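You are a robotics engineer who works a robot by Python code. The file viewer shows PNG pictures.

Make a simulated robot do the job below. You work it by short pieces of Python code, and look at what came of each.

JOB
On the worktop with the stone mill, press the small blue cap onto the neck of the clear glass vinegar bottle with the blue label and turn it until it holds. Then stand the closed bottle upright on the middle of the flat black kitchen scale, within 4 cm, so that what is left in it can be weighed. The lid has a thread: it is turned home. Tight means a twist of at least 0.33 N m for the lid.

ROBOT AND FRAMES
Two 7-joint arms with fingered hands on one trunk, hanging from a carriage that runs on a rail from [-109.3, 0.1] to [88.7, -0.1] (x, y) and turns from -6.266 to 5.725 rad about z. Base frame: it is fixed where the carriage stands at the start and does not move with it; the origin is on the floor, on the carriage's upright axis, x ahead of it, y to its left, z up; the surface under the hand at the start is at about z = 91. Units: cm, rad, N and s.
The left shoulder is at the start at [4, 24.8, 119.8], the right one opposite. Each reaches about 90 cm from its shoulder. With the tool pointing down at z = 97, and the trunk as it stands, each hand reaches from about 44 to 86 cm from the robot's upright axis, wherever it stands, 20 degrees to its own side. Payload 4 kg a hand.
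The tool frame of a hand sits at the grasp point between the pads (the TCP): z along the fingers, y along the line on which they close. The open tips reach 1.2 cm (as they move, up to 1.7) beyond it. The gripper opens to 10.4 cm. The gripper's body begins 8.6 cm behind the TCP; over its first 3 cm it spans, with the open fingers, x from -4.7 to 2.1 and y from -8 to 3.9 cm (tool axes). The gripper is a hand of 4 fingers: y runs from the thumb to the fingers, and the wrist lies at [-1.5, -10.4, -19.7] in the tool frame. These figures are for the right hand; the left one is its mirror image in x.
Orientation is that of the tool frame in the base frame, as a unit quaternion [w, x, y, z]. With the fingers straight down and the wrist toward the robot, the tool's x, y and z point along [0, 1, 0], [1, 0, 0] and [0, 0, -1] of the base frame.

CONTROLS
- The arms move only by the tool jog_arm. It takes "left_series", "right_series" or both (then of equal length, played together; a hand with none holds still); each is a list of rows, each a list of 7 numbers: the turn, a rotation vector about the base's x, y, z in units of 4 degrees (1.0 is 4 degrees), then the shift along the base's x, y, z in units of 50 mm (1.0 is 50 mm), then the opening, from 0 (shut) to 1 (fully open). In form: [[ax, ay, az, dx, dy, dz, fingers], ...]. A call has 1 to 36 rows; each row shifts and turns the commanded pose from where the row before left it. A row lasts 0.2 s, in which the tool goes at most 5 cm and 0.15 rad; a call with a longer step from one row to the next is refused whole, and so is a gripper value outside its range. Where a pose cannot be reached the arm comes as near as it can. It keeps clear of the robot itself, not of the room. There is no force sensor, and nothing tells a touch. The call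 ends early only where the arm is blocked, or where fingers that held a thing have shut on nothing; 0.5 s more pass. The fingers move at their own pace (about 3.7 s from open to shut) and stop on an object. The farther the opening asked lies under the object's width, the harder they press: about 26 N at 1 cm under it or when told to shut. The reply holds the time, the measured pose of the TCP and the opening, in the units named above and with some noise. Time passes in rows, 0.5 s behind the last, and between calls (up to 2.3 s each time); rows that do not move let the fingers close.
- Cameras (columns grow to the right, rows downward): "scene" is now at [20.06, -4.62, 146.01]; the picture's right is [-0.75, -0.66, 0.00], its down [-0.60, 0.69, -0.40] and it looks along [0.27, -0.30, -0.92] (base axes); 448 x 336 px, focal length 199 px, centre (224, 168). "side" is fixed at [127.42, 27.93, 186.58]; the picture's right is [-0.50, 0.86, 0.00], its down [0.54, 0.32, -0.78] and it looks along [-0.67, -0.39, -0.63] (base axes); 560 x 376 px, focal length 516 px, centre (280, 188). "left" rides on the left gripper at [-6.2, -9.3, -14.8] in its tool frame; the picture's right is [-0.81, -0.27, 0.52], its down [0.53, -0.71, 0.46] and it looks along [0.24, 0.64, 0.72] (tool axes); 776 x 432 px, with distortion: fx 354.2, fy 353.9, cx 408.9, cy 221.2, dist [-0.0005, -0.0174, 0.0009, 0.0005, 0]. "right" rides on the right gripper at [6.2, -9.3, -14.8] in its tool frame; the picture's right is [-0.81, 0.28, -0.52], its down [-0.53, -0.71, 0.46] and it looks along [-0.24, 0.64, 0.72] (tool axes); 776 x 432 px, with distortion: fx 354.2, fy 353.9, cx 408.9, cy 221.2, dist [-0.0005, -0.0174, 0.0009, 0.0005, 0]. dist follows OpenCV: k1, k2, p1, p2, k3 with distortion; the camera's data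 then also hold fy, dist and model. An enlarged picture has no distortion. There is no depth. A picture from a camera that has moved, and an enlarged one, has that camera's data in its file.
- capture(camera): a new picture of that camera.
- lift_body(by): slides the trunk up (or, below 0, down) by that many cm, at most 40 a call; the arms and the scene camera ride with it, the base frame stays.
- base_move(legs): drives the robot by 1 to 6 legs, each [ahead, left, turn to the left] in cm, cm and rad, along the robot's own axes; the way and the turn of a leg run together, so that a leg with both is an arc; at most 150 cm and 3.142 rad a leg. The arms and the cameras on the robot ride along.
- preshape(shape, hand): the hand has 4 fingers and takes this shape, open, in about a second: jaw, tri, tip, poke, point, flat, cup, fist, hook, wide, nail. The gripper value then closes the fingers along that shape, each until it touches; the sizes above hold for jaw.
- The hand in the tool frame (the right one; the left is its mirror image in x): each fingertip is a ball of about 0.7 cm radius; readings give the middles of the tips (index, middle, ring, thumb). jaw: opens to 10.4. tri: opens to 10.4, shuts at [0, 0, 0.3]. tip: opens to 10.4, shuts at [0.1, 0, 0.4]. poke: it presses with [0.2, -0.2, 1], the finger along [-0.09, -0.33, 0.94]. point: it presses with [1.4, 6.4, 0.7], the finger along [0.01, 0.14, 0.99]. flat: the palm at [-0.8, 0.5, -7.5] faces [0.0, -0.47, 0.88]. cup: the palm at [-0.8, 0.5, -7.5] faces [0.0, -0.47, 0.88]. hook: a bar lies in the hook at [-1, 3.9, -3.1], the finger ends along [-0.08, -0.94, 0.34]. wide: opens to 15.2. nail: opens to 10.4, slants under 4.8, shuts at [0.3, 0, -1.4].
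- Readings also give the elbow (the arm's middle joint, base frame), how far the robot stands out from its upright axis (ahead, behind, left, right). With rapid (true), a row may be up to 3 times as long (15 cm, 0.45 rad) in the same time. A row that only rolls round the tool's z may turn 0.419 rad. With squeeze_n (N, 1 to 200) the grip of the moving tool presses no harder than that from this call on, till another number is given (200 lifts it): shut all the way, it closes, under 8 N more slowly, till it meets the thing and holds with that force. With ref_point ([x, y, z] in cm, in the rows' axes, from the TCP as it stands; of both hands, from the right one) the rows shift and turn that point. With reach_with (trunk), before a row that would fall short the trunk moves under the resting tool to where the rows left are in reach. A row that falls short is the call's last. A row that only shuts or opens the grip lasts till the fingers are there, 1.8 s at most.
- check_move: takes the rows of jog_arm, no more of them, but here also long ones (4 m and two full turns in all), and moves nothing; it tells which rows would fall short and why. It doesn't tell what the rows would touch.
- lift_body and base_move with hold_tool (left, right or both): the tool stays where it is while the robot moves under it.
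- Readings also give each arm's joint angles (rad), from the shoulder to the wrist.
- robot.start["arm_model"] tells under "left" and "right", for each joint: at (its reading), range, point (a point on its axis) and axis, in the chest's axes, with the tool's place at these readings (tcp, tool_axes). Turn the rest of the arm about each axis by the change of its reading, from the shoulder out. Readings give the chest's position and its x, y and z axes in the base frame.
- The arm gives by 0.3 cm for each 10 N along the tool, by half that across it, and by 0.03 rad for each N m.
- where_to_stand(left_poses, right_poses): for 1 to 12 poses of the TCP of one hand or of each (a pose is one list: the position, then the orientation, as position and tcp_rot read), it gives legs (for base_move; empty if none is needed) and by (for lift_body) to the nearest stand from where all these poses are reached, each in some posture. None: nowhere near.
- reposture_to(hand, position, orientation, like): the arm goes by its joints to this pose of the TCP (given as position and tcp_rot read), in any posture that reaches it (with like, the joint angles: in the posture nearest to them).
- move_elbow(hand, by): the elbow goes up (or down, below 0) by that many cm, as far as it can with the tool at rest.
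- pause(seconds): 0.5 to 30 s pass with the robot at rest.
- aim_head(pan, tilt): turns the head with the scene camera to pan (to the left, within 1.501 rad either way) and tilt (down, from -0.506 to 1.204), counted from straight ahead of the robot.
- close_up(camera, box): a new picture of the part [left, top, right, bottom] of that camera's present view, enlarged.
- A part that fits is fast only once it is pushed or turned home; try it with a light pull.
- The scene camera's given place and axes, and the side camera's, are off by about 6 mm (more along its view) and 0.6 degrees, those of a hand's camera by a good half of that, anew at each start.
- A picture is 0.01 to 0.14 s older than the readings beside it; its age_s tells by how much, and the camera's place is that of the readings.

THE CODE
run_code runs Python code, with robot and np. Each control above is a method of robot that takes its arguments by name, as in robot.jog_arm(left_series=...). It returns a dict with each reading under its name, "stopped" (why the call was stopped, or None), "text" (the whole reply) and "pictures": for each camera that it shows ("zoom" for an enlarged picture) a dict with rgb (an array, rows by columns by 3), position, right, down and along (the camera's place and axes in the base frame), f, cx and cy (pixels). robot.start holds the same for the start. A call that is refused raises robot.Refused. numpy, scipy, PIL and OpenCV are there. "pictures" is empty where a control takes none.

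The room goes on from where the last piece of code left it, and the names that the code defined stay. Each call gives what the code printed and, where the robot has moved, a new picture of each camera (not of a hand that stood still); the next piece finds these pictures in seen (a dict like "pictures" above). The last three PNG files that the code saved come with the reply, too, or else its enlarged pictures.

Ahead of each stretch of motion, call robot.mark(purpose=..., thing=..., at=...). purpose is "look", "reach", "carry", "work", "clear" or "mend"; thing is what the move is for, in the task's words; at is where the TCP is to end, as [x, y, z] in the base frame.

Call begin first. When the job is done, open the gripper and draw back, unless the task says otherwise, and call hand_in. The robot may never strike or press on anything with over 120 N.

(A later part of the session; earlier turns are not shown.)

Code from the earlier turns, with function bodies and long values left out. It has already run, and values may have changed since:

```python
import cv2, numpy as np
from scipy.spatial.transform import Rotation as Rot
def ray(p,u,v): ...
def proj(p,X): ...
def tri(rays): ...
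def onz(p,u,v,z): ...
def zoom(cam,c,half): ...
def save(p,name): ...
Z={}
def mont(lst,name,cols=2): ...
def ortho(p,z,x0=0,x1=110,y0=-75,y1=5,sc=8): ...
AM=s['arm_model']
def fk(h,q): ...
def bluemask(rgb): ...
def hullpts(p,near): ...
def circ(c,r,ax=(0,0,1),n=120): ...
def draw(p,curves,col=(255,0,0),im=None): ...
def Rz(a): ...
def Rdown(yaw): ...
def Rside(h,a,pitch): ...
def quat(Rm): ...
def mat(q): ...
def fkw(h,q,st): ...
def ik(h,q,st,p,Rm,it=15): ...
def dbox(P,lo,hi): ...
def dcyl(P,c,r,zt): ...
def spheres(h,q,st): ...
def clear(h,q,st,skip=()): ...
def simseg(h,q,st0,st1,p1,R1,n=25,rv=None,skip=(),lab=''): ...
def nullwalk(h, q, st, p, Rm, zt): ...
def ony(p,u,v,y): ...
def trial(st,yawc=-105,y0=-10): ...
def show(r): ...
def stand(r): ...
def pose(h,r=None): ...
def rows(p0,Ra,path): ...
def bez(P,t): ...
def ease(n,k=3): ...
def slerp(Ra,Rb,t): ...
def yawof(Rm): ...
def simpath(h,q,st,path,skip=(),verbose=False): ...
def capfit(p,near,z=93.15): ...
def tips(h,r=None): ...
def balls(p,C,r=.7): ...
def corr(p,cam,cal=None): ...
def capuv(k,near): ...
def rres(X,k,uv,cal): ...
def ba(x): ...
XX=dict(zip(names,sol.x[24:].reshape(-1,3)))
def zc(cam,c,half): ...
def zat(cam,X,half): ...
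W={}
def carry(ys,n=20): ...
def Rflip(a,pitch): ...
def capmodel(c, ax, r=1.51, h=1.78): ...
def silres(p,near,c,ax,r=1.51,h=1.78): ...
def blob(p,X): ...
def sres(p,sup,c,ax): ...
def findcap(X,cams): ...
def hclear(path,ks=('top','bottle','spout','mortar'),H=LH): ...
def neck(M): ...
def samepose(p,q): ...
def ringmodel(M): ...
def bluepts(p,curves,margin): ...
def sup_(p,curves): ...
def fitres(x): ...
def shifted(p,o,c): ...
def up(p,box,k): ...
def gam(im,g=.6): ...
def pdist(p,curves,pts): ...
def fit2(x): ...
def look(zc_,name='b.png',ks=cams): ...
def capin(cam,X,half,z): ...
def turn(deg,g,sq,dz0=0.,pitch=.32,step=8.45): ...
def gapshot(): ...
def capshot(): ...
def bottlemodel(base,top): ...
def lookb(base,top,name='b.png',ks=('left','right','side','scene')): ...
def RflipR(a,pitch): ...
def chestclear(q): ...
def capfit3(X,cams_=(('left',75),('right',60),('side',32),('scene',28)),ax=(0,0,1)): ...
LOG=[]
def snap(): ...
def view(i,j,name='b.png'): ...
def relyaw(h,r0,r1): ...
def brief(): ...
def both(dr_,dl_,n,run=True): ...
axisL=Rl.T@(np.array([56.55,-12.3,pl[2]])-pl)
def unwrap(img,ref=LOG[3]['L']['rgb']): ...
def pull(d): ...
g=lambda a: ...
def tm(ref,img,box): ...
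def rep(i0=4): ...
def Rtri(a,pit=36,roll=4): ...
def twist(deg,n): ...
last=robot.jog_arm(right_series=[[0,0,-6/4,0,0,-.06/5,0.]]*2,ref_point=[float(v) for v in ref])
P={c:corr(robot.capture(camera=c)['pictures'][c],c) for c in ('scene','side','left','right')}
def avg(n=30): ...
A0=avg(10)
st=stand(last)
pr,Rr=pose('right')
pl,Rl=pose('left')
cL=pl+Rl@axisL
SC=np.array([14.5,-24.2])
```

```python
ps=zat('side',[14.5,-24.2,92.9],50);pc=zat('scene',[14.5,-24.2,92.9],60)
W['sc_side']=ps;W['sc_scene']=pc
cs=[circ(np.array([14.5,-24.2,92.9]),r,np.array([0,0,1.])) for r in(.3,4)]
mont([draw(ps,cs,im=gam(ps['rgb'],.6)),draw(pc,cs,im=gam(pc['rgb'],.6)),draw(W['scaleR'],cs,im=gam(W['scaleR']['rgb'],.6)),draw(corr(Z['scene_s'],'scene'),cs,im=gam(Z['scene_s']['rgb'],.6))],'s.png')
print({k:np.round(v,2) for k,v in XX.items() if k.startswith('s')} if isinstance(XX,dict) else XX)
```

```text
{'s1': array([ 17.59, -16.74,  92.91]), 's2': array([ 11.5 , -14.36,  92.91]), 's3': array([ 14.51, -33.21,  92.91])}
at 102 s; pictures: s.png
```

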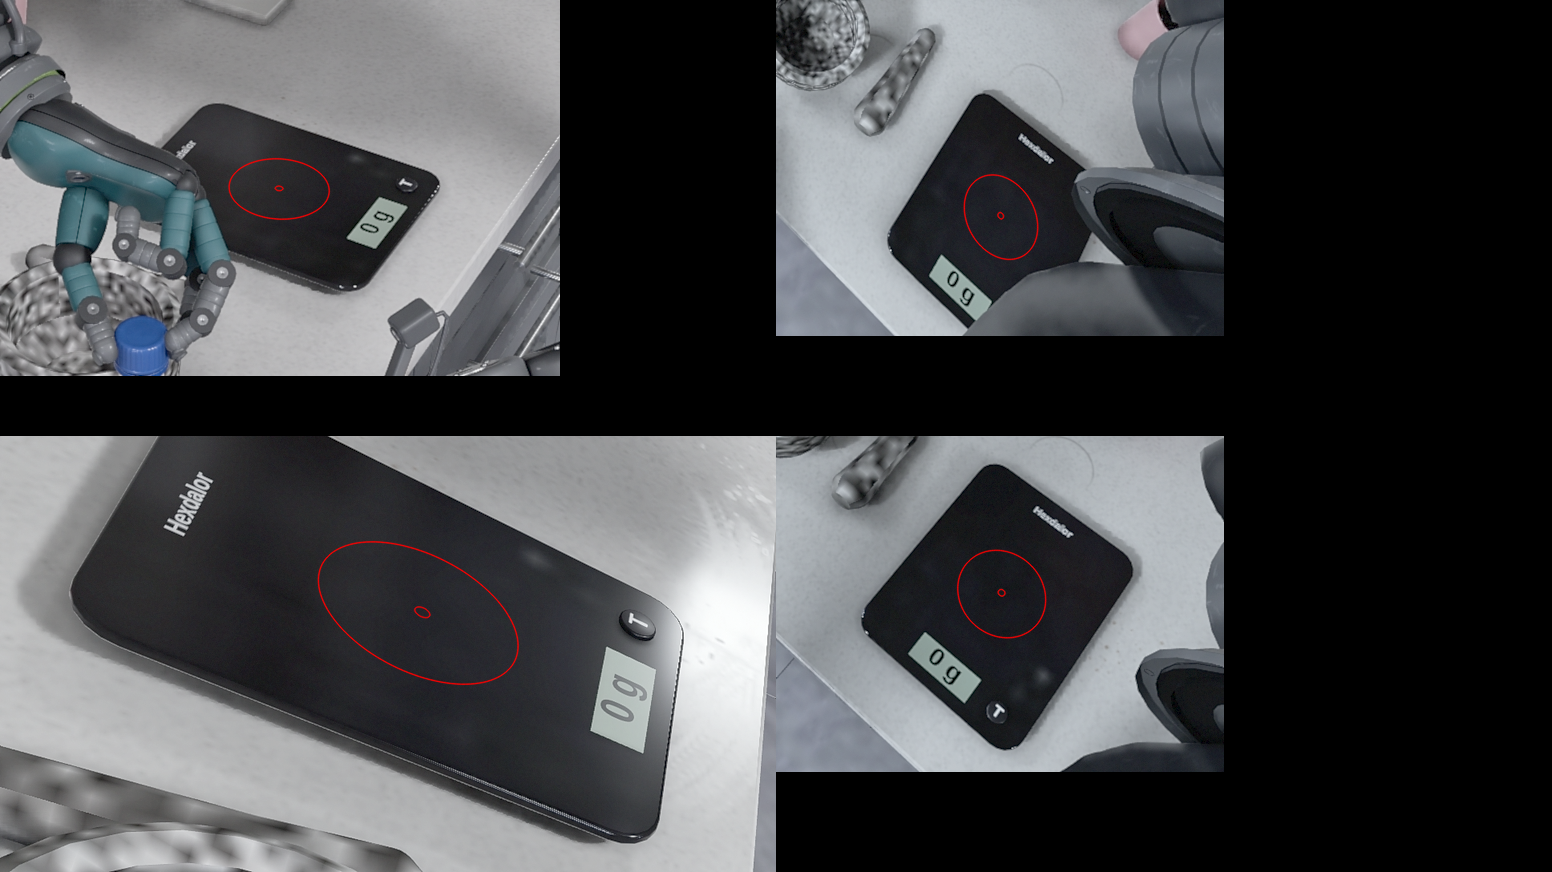

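```python
for k,px in(('s1',(590,295)),('s2',(656,234)),('s3',(189,68))):
    rs=[ray(W['scaleR'],*px)]
    for p in(corr(Z['scene_s'],'scene'),corr(Z['side_s'],'side')):
        o=np.array(p['position']);d=XX[k]-o;rs.append((o,d/np.linalg.norm(d)))
    print(k,tri(rs))
pr,Rr=pose('right');before=last
end=pr+[3,0,16]
path=[(pr,Rr,.55)]+[(bez([pr,pr+[-1,-.7,7],end],t),slerp(Rr,RflipR(35,24),t*t),.55) for t in ease(7,2)]
simpath('right',last['right_joint angles'],st,path,skip=('bottle',))
rr=rows(pr,Rr,path);c=robot.check_move(right_series=rr);print(c['text'])
if 'every row is in reach' in c['text']:
    robot.mark(purpose='clear',thing='small blue cap',at=[float(v) for v in end])
    last=robot.jog_arm(right_series=rr);show(last);print('left spring-back',relyaw('left',before,last))
    snap();print(capfit3([56.8,-12.3,113.96],cams_=(('left',75),('side',32))))
    mont([gam(LOG[-1]['L']['rgb'],.7),gam(LOG[-1]['S']['rgb'],.7)],'c.png')
```

```text
s1 (array([ 17.62959603, -16.65851461,  93.06161402]), [array([ 0.03, -0.08, -0.05]), array([ 0.04,  0.04, -0.01]), array([-0.07,  0.04,  0.06])])
s2 (array([ 11.59012414, -14.25835408,  93.09588756]), [array([ 0.01, -0.11, -0.04]), array([ 0.05,  0.06, -0.02]), array([-0.07,  0.05,  0.06])])
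s3 (array([ 14.55298677, -33.08939479,  93.04017816]), [array([ 0.03, -0.09, -0.02]), array([ 0.03,  0.04, -0.02]), array([-0.07,  0.06,  0.04])])
  right err 0.000 jump 0.08 q [ 2.    1.39 -1.98  2.29 -0.59  0.5   0.84] elb [ 27. -56. 140.] {'wall': 5.6}
every row is in reach
right fingertips at the last pose, as now bent (base frame): [[58.5, -11.1, 128.9], [59.1, -10.6, 130.5], [55.8, -15.5, 134.9], [61.1, -14.0, 129.9]]
t 105.0 stopped None
  left_position [56.9, -12.93, 101.05]
  left_tcp_rot [0.507, 0.487, 0.603, -0.377]
  left_grip_width 4.93
  left_fingertips [[-0.7, 3.3, 0.41], [1.16, 3.28, 0.42], [2.71, 3.48, -0.02], [-0.14, -3.59, 0.26]]
  left_joint angles [-0.267, -0.044, -0.559, 1.78, 0.599, -0.197, 0.634]
  left_elbow [11.92, 21.73, 106.2]
  right_position [59.48, -12.25, 130.07]
  right_tcp_rot [0.518, -0.248, 0.803, 0.159]
  right_grip_width 5.72
  right_fingertips [[0.84, 3.52, 0.4], [-0.87, 3.54, 0.32], [-2.52, -0.72, -5.52], [0.01, -3.74, 0.27]]
  right_joint angles [2.019, 1.388, -1.99, 2.297, -0.616, 0.489, 0.88]
  right_elbow [26.6, -56.23, 140.43]
  robot x, y, heading [14.01, -0.55, 0.01]
  chest position [14.02, -0.06, 137.96]
left spring-back [ 0.17 -0.01  0.88]
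(array([ 56.766031  , -12.2638731 , 113.86108674]), np.float64(0.031594812557288465))
at 105 s; pictures: scene, right, side, c.png
```

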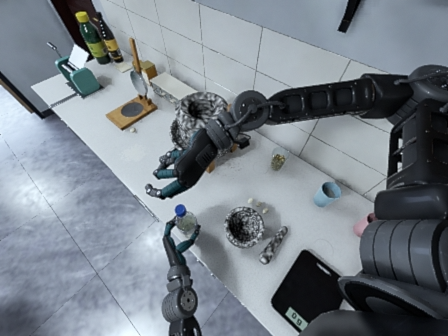

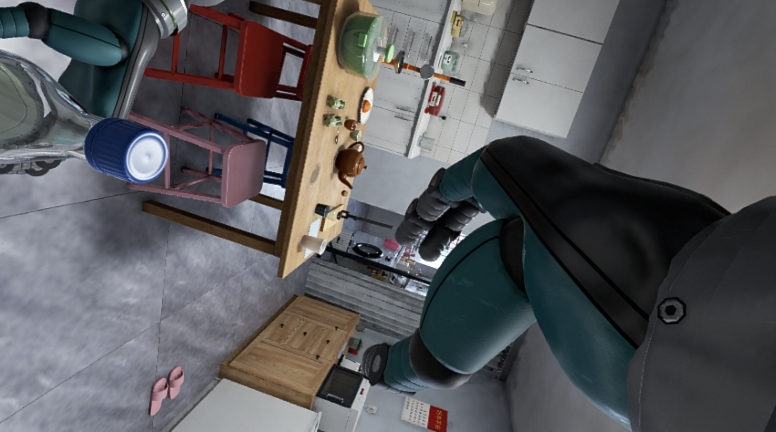

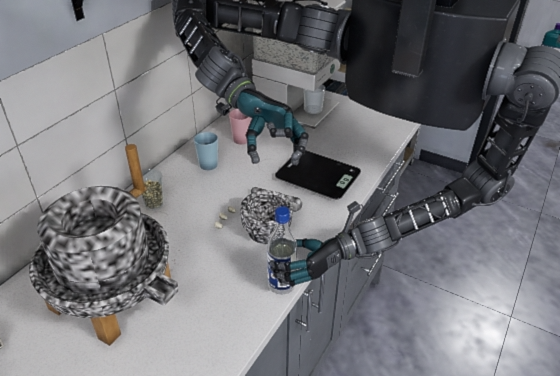

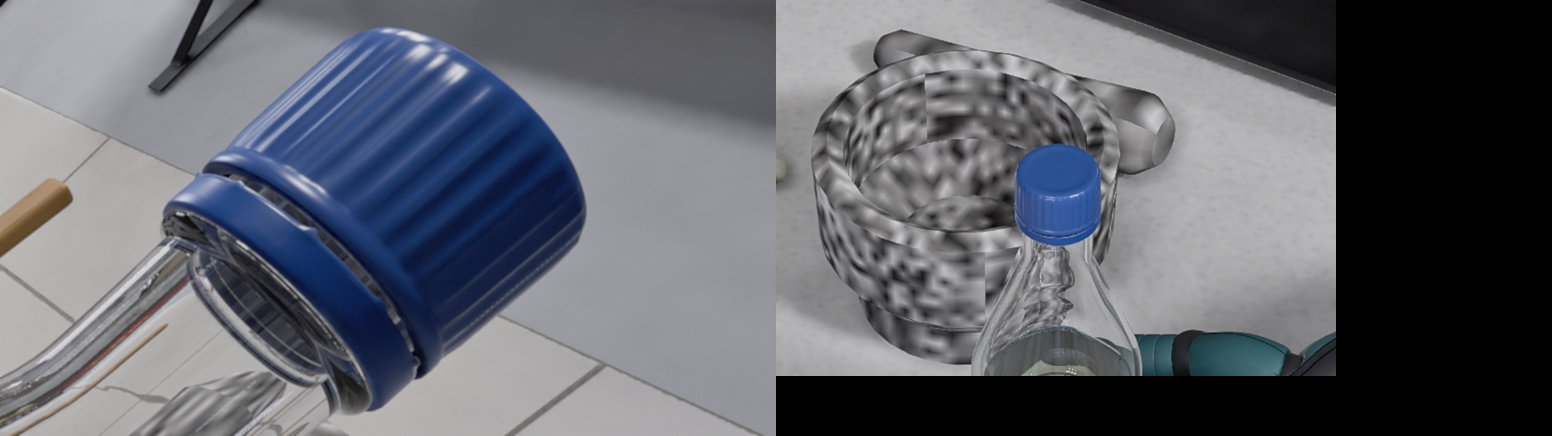

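```python
st=stand(last);pl,Rl=pose('left');cL=pl+Rl@axisL;REF=LOG[-1]
baseT=Rl.T@(np.array([56.6,-12.25,91.12])-pl);capT=Rl.T@(np.array([56.78,-12.28,113.9])-pl)
SC=np.array([14.5,-24.2]);da=-45
Pts=[cL,cL+[0,0,9],cL+[-20,6,5],[SC[0]+1,-11,108],[*SC,109],[*SC,104.2]]
path=[];cl=99
for t in ease(22,5):
    c=bez(Pts,t);Rm=Rz(da*(3*t*t-2*t**3))@Rl;path.append((c-Rm@axisL,Rm,.35));cl=min(cl,np.hypot(c[0]-42.5,c[1]+25)-10.3)
print('bottle-mortar',cl);simpath('left',last['left_joint angles'],st,path,skip=('bottle',))
rl=rows(pl,Rl,path);print(np.abs(np.array(rl)).max(0));c=robot.check_move(left_series=rl);print(c['text'])
if 'every row is in reach' in c['text']:
    robot.mark(purpose='carry',thing='closed vinegar bottle to the kitchen scale',at=[float(path[-1][0][0]),float(path[-1][0][1]),103.0])
    last=robot.jog_arm(left_series=rl);show(last)
    pl,Rl=pose('left');b_,t_=pl+Rl@baseT,pl+Rl@capT;print(b_,t_)
    lookb(b_,t_,ks=('left','side','scene'));snap()
    mont([gam(REF['L']['rgb'],.7),gam(LOG[-1]['L']['rgb'],.7)],'c.png')
```

```text
bottle-mortar 4.278955835233441
  left err 0.000 jump 0.09 q [-0.47  0.27 -1.24  1.99  0.64 -0.27  0.4 ] elb [  4.  31. 109.] {'top': 6.7, 'mortar': 5.6}
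[2.28819477e-16 1.53749552e-16 9.33641975e-01 8.08679357e-01
 3.47896621e-01 2.31990091e-01 3.50000000e-01]
every row is in reach
left fingertips at the last pose, as now bent (base frame): [[16.8, -27.2, 104.9], [17.0, -27.0, 103.1], [17.6, -26.5, 101.6], [11.0, -23.5, 104.1]]
t 109.7 stopped None
  left_position [14.45, -25.09, 104.2]
  left_tcp_rot [0.325, 0.678, 0.372, -0.545]
  left_grip_width 4.93
  left_fingertips [[-0.48, 3.22, 0.43], [1.16, 3.28, 0.42], [2.86, 3.52, 0.03], [0.08, -3.63, 0.3]]
  left_joint angles [-0.414, 0.283, -1.285, 1.984, 0.531, -0.241, 0.564]
  left_elbow [5.51, 31.16, 108.41]
  right_position [59.55, -12.29, 130.0]
  right_tcp_rot [0.518, -0.247, 0.803, 0.16]
  right_grip_width 5.72
  right_fingertips [[0.84, 3.52, 0.4], [-0.87, 3.54, 0.32], [-2.52, -0.72, -5.52], [0.01, -3.74, 0.27]]
  right_joint angles [2.019, 1.389, -1.99, 2.295, -0.614, 0.489, 0.88]
  right_elbow [26.94, -56.22, 140.16]
  robot x, y, heading [14.01, -0.55, 0.01]
  chest position [14.15, -0.11, 137.87]
[ 14.64981079 -24.43139472  94.26603731] [ 14.90966949 -24.49897902 117.0451858 ]
at 110 s; pictures: scene, left, side, b.png, c.png
```

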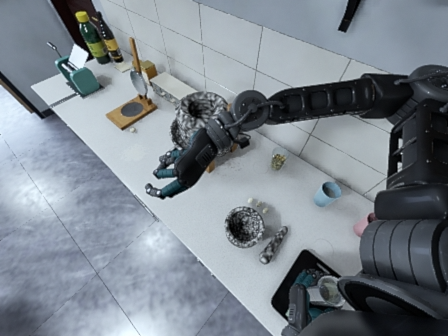

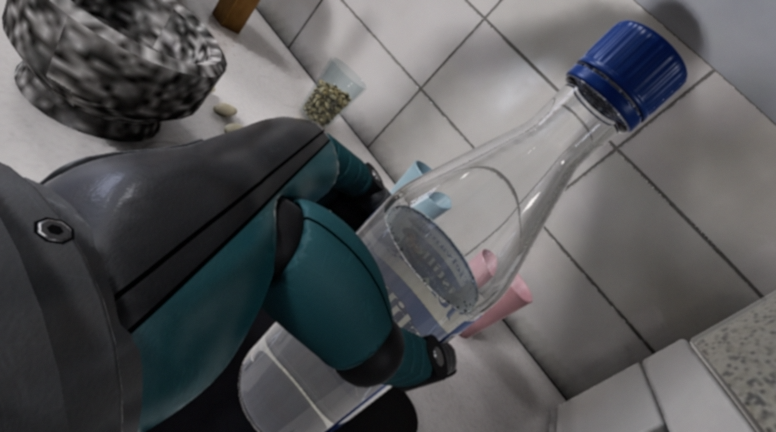

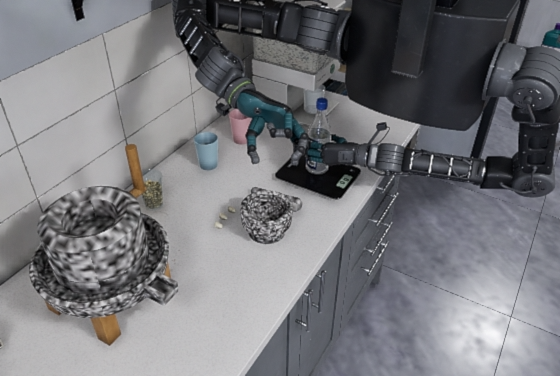

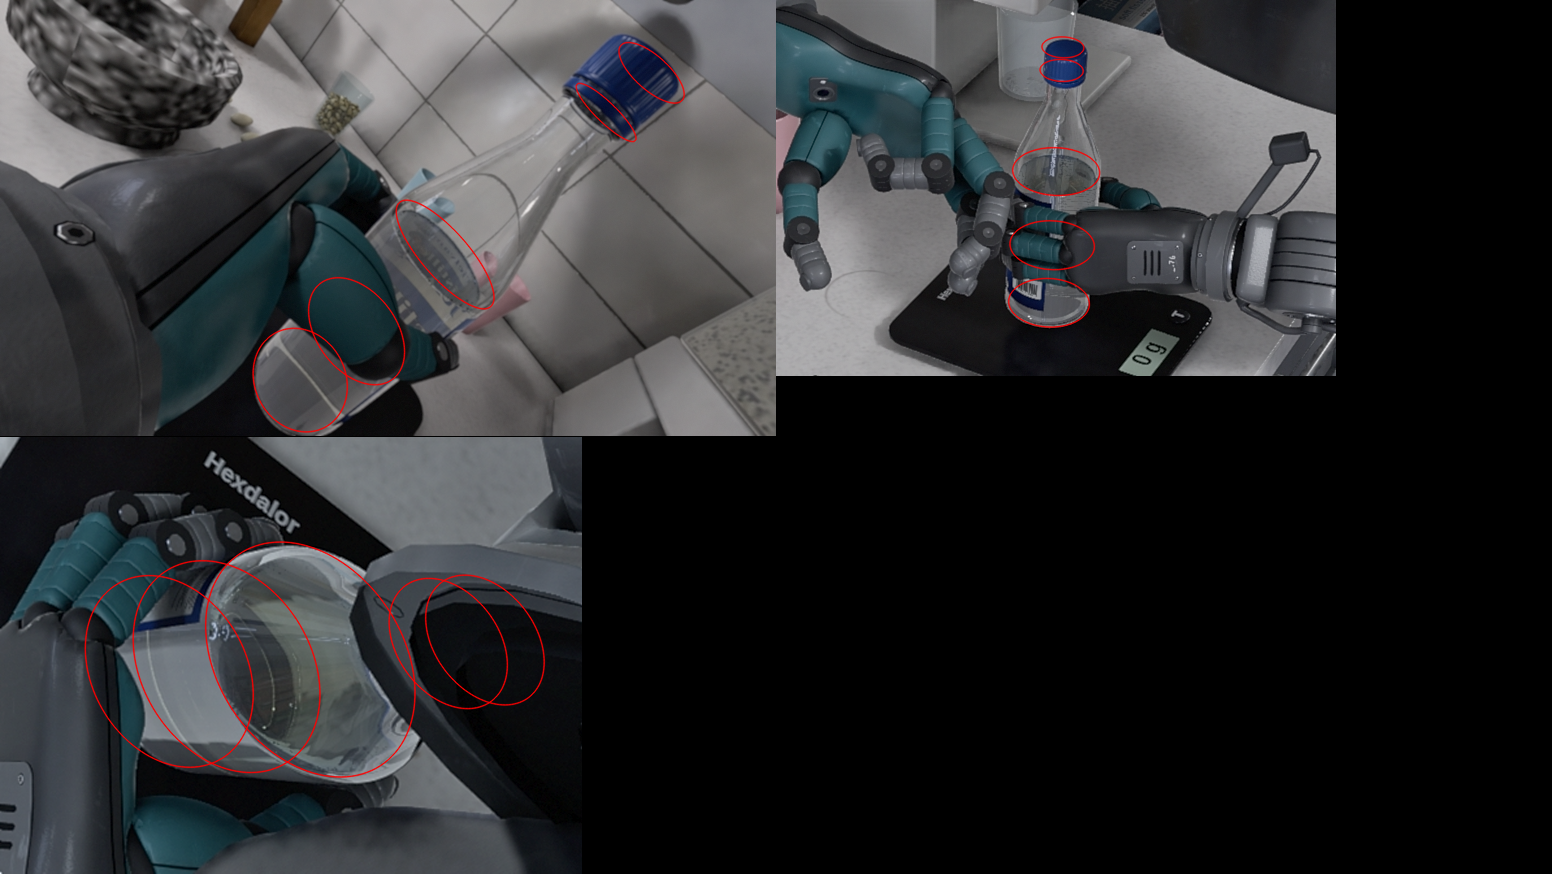

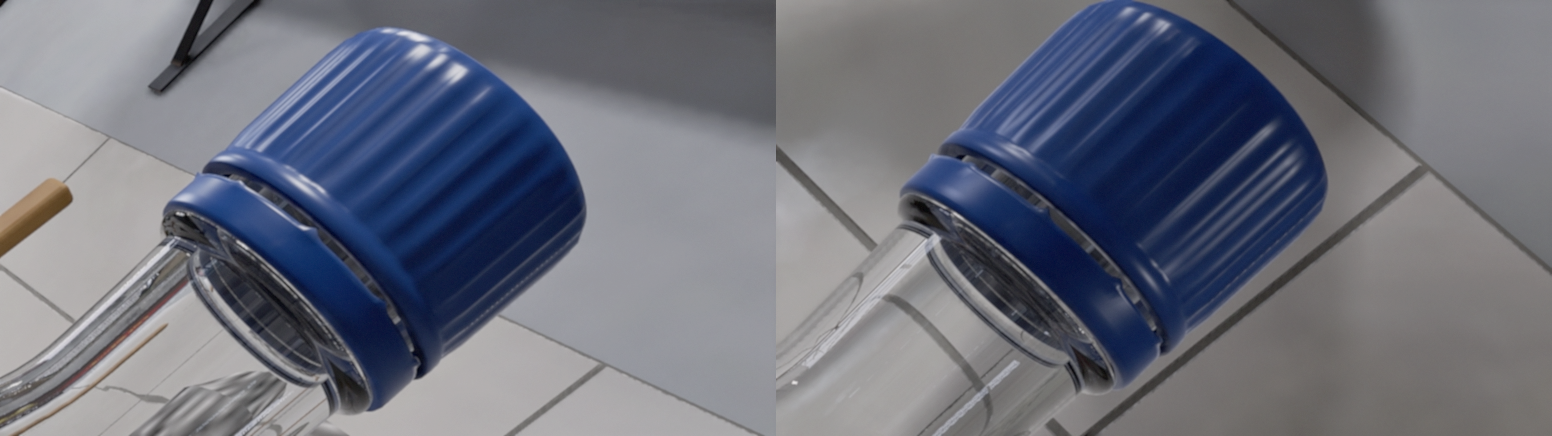

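```python
cp,e=capfit3(t_,cams_=(('left',75),('side',32)));print(cp,e,cp-t_)
ft=np.array(last['left_fingertips']);print(pl+ft@Rl.T)
cL=pl+Rl@axisL;print('cL',cL)
ax=cp-(b_+(t_-b_)*9.95/22.78);ax/=np.linalg.norm(ax);print(ax,np.degrees(np.arccos(ax[2])))
b2=cp-ax*22.78;print(b2)
p1=zat('side',b2+[0,0,10],45);p2=zat('left',b2+[0,0,3],110);p3=zat('scene',b2+[0,0,8],40)
mont([draw(up(p1,(180,0,380,376),2),bottlemodel(b2,cp)),draw(p2,bottlemodel(b2,cp)),draw(p3,bottlemodel(b2,cp))],'b.png',3)
```

```text
[ 15.17062798 -24.11152473 116.78840179] 0.03271670147285176 [ 0.26095849  0.3874543  -0.25678401]
[[ 16.93701376 -27.17534148 104.69981339]
 [ 17.2063495  -26.95150392 103.09648716]
 [ 17.82673355 -26.48956399 101.51489457]
 [ 11.19654632 -23.47190024 103.93525049]]
cL [ 14.81697979 -24.24492163 104.19173103]
[0.03236717 0.02776421 0.99909034] 2.4440449394351234
[ 14.43330391 -24.74399342  94.02912375]
at 110 s; pictures: none, as the robot has not moved
```

```python
rv=np.cross(ax,[0,0,1])*.75
path=[]
for t in(.35,.65,.87,1):
    Rm=Rot.from_rotvec(rv*t).as_matrix()@Rl;c=cL+np.array([-.2,.05,-1.2])*t;path.append((c-Rm@axisL,Rm,.35))
robot.mark(purpose='carry',thing='closed vinegar bottle to the kitchen scale',at=[float(v) for v in path[-1][0]])
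last=robot.jog_arm(left_series=rows(pl,Rl,path));show(last)
pl,Rl=pose('left');cL=pl+Rl@axisL
cp,e=capfit3(cL+[0,0,12.8],cams_=(('left',75),('side',32)));print(cp,e,cL)
p1=zat('side',[14.5,-22,103],60);p2=zat('side',[14.5,-20,94],30)
mont([gam(p1['rgb'],.7),gam(p2['rgb'],.6)],'b.png')
```

```text
t 110.8 stopped None
  left_position [14.05, -25.05, 103.09]
  left_tcp_rot [0.32, 0.69, 0.373, -0.531]
  left_grip_width 4.93
  left_fingertips [[-0.48, 3.22, 0.43], [1.16, 3.28, 0.42], [2.86, 3.52, 0.03], [-0.11, -3.56, 0.26]]
  left_joint angles [-0.417, 0.286, -1.283, 1.969, 0.508, -0.239, 0.548]
  left_elbow [6.03, 31.16, 108.28]
  right_position [59.52, -12.3, 129.99]
  right_tcp_rot [0.518, -0.247, 0.803, 0.16]
  right_grip_width 5.72
  right_fingertips [[0.84, 3.52, 0.4], [-0.87, 3.54, 0.32], [-2.52, -0.72, -5.52], [0.01, -3.74, 0.27]]
  right_joint angles [2.019, 1.389, -1.99, 2.295, -0.614, 0.489, 0.878]
  right_elbow [26.94, -56.22, 140.16]
  robot x, y, heading [14.0, -0.55, 0.01]
  chest position [14.13, -0.12, 137.87]
[ 14.54417451 -24.25346112 115.86736113] 0.013464619249672996 [ 14.42007375 -24.20657171 103.11396114]
at 111 s; pictures: scene, left, side, b.png
```

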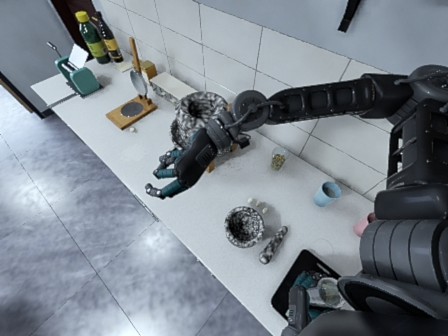

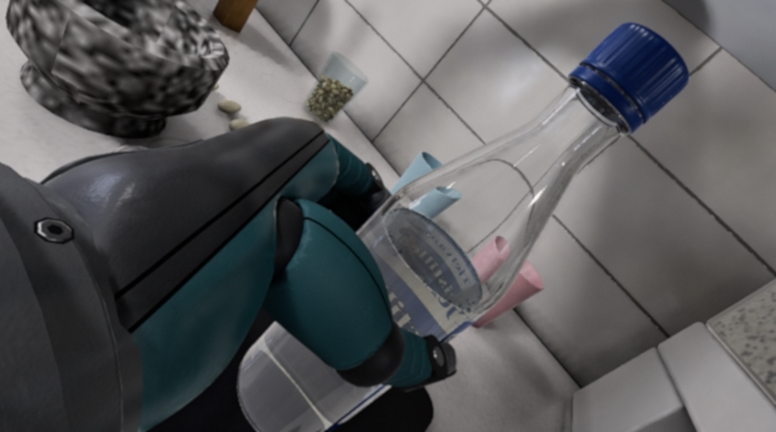

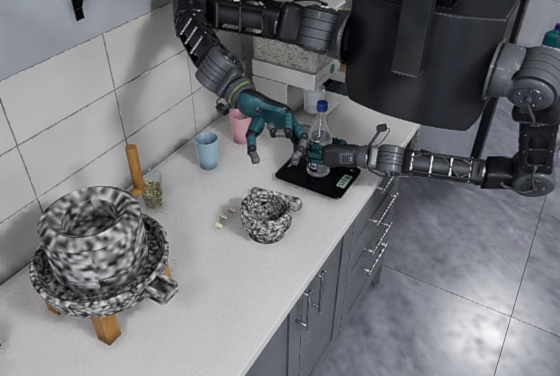

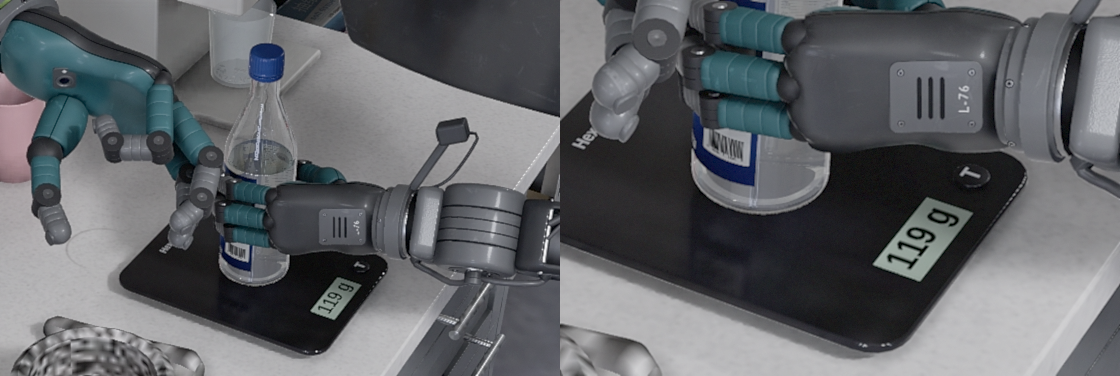

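```python
st=stand(last);pl,Rl=pose('left');d=-Rl[:,2].copy();d[2]=0;d/=np.linalg.norm(d)
p0=pl+[0,0,-.1];end=p0+d*15+[7,0,2.5]
path=[(p0,Rl,.35),(p0,Rl,.95)]+[(bez([p0,p0+d*12+[0,0,1],end],t),Rz(12*t*t)@Rl,.95) for t in ease(9,3)]
simpath('left',last['left_joint angles'],st,path,skip=('bottle',))
print([np.round(Rm.T@(np.array([14.45,-24.25,p[2]])-p),1).tolist() for p,Rm,g in path])
rl=rows(pl,Rl,path);c=robot.check_move(left_series=rl);print(c['text'])
if 'every row is in reach' in c['text']:
    robot.mark(purpose='clear',thing='closed vinegar bottle',at=[float(v) for v in end])
    last=robot.jog_arm(left_series=rl);show(last)
    cp,e=capfit3([14.5,-24.25,115.85],cams_=(('left',60),('side',32)));print(cp,e)
    cs=[circ(np.array([14.5,-24.2,93.05]),4,np.array([0,0,1.]))]
    p1=zat('side',[14.5,-22,103],60);p3=zat('scene',[14.5,-24.2,95],60);p4=zat('left',cp,50)
    mont([draw(p1,cs,im=gam(p1['rgb'],.7)),draw(p3,cs,im=gam(p3['rgb'],.7)),gam(p4['rgb'],.7)],'b.png')
```

```text
left err 0.000 jump 0.08 q [-0.37  0.61 -1.    2.27  0.67 -0.21  0.7 ] elb [  9.  41. 111.] {'mortar': 6.4}
[[0.2, -0.1, -0.9], [0.2, -0.1, -0.9], [-0.1, -0.1, 0.2], [-0.6, -0.2, 2.4], [-1.3, -0.6, 5.4], [-2.0, -1.4, 8.1], [-2.6, -2.7, 10.6], [-3.2, -4.4, 12.7], [-3.7, -6.7, 14.4], [-4.0, -8.5, 15.3], [-4.1, -9.4, 15.6]]
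every row is in reach
left fingertips at the last pose, as now bent (base frame): [[31.5, -13.6, 105.9], [31.8, -13.3, 104.3], [32.3, -12.7, 102.8], [25.2, -11.2, 105.2]]
t 114.9 stopped None
  left_position [28.82, -11.91, 105.52]
  left_tcp_rot [0.372, 0.648, 0.443, -0.496]
  left_grip_width 9.24
  left_fingertips [[-0.68, 5.59, 0.3], [1.06, 5.65, 0.34], [2.89, 5.76, 0.11], [-0.11, -5.83, 0.19]]
  left_joint angles [-0.358, 0.621, -1.0, 2.278, 0.677, -0.209, 0.705]
  left_elbow [9.61, 41.33, 111.2]
  right_position [59.54, -12.31, 130.0]
  right_tcp_rot [0.518, -0.247, 0.803, 0.16]
  right_grip_width 5.72
  right_fingertips [[0.84, 3.52, 0.4], [-0.87, 3.54, 0.32], [-2.52, -0.72, -5.52], [0.01, -3.74, 0.27]]
  right_joint angles [2.019, 1.389, -1.99, 2.295, -0.614, 0.489, 0.878]
  right_elbow [26.94, -56.22, 140.16]
  robot x, y, heading [14.01, -0.55, 0.01]
  chest position [14.14, -0.13, 137.87]
[ 15.54106623 -24.90153097 114.66327568] 0.7979041866359495
at 116 s; pictures: scene, left, side, b.png
```

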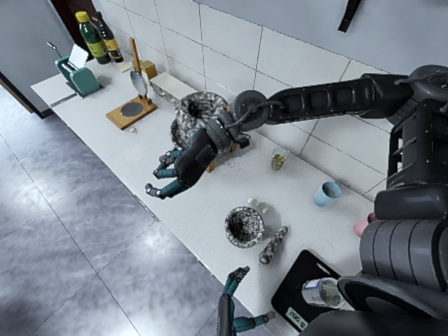

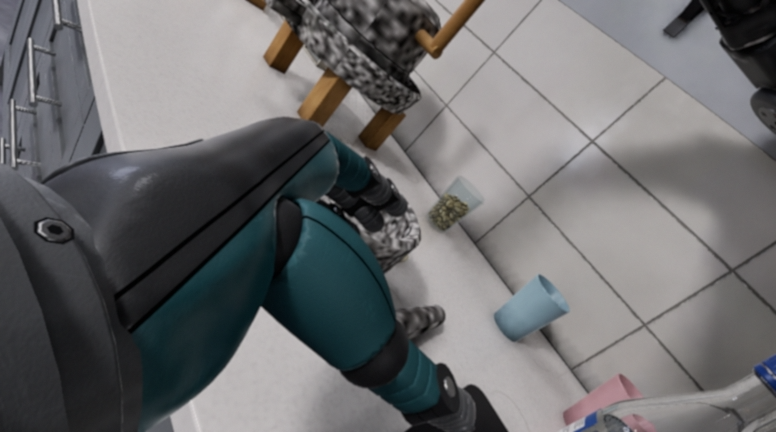

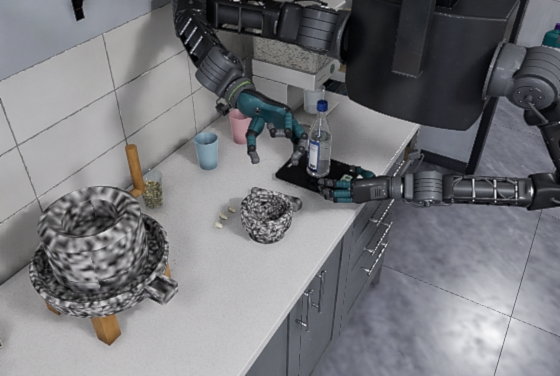

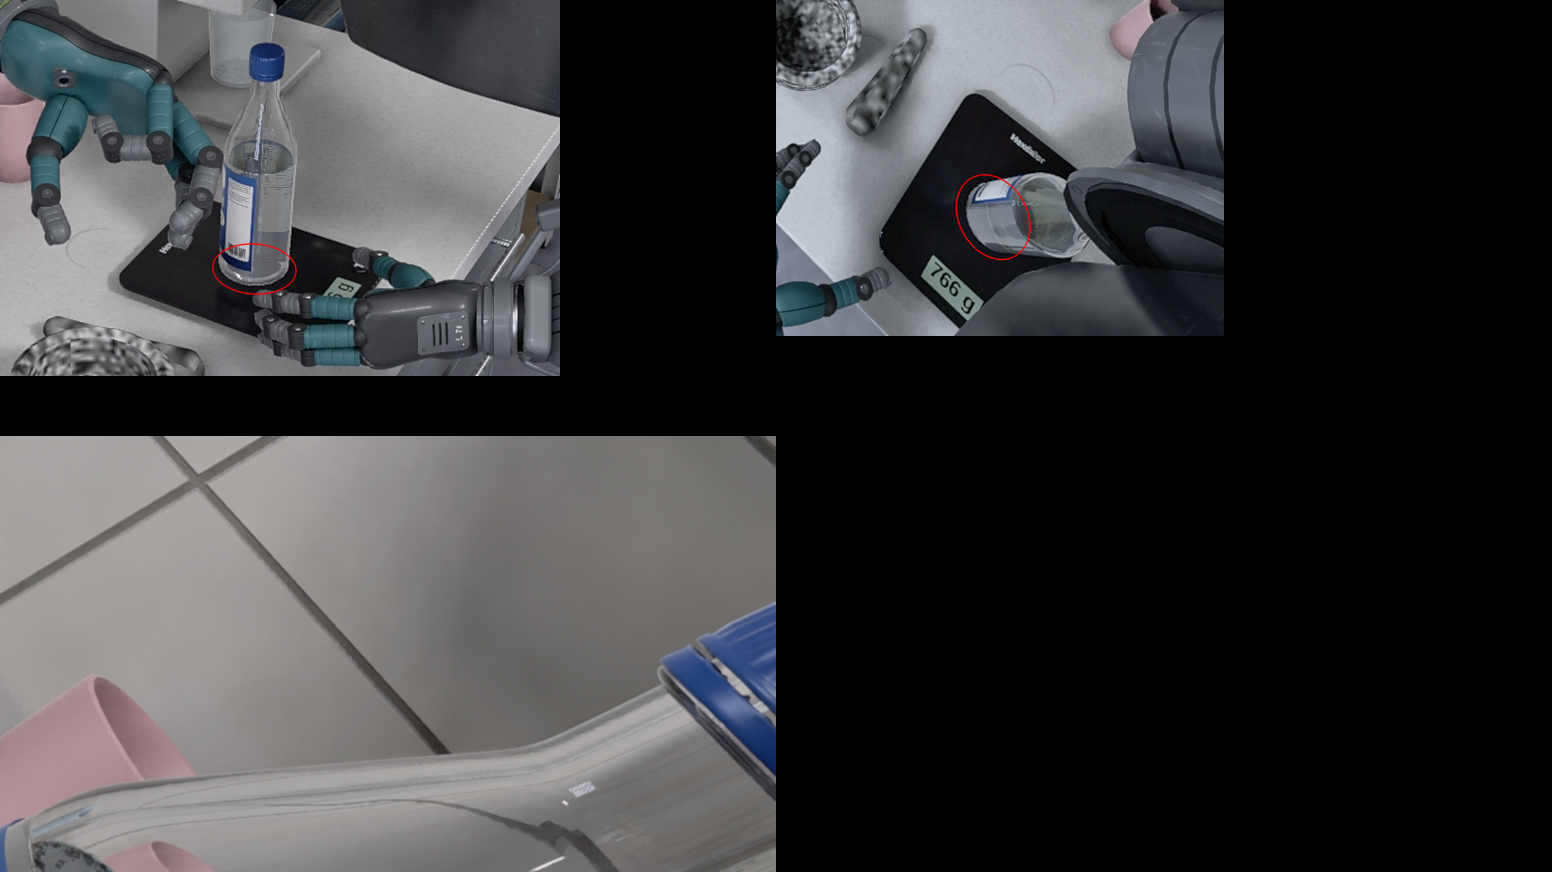

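```python
b_=np.array([14.45,-24.25,93.05]);t_=b_+[0,0,22.8]
p1=zat('side',b_+[0,0,11],50);p3=zat('scene',b_+[0,0,3],50)
s0=robot.start['pictures']['side']['rgb'];s1=robot.capture(camera='side')['pictures']['side']['rgb']
mont([draw(p1,bottlemodel(b_,t_),im=gam(p1['rgb'],.7)),draw(p3,bottlemodel(b_,t_)[:3],im=gam(p3['rgb'],.7)),s0,s1],'b.png')
```

```text
at 118 s; pictures: b.png
```

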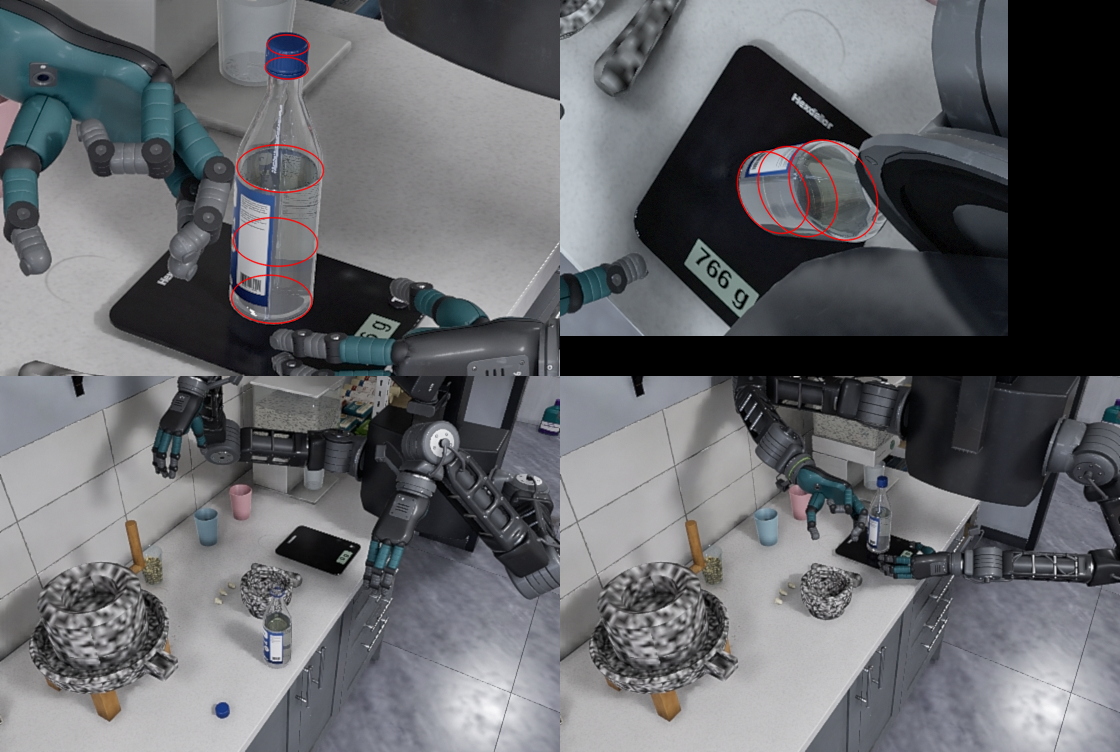

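Request:
hand_in()

```text
Handed in.
```

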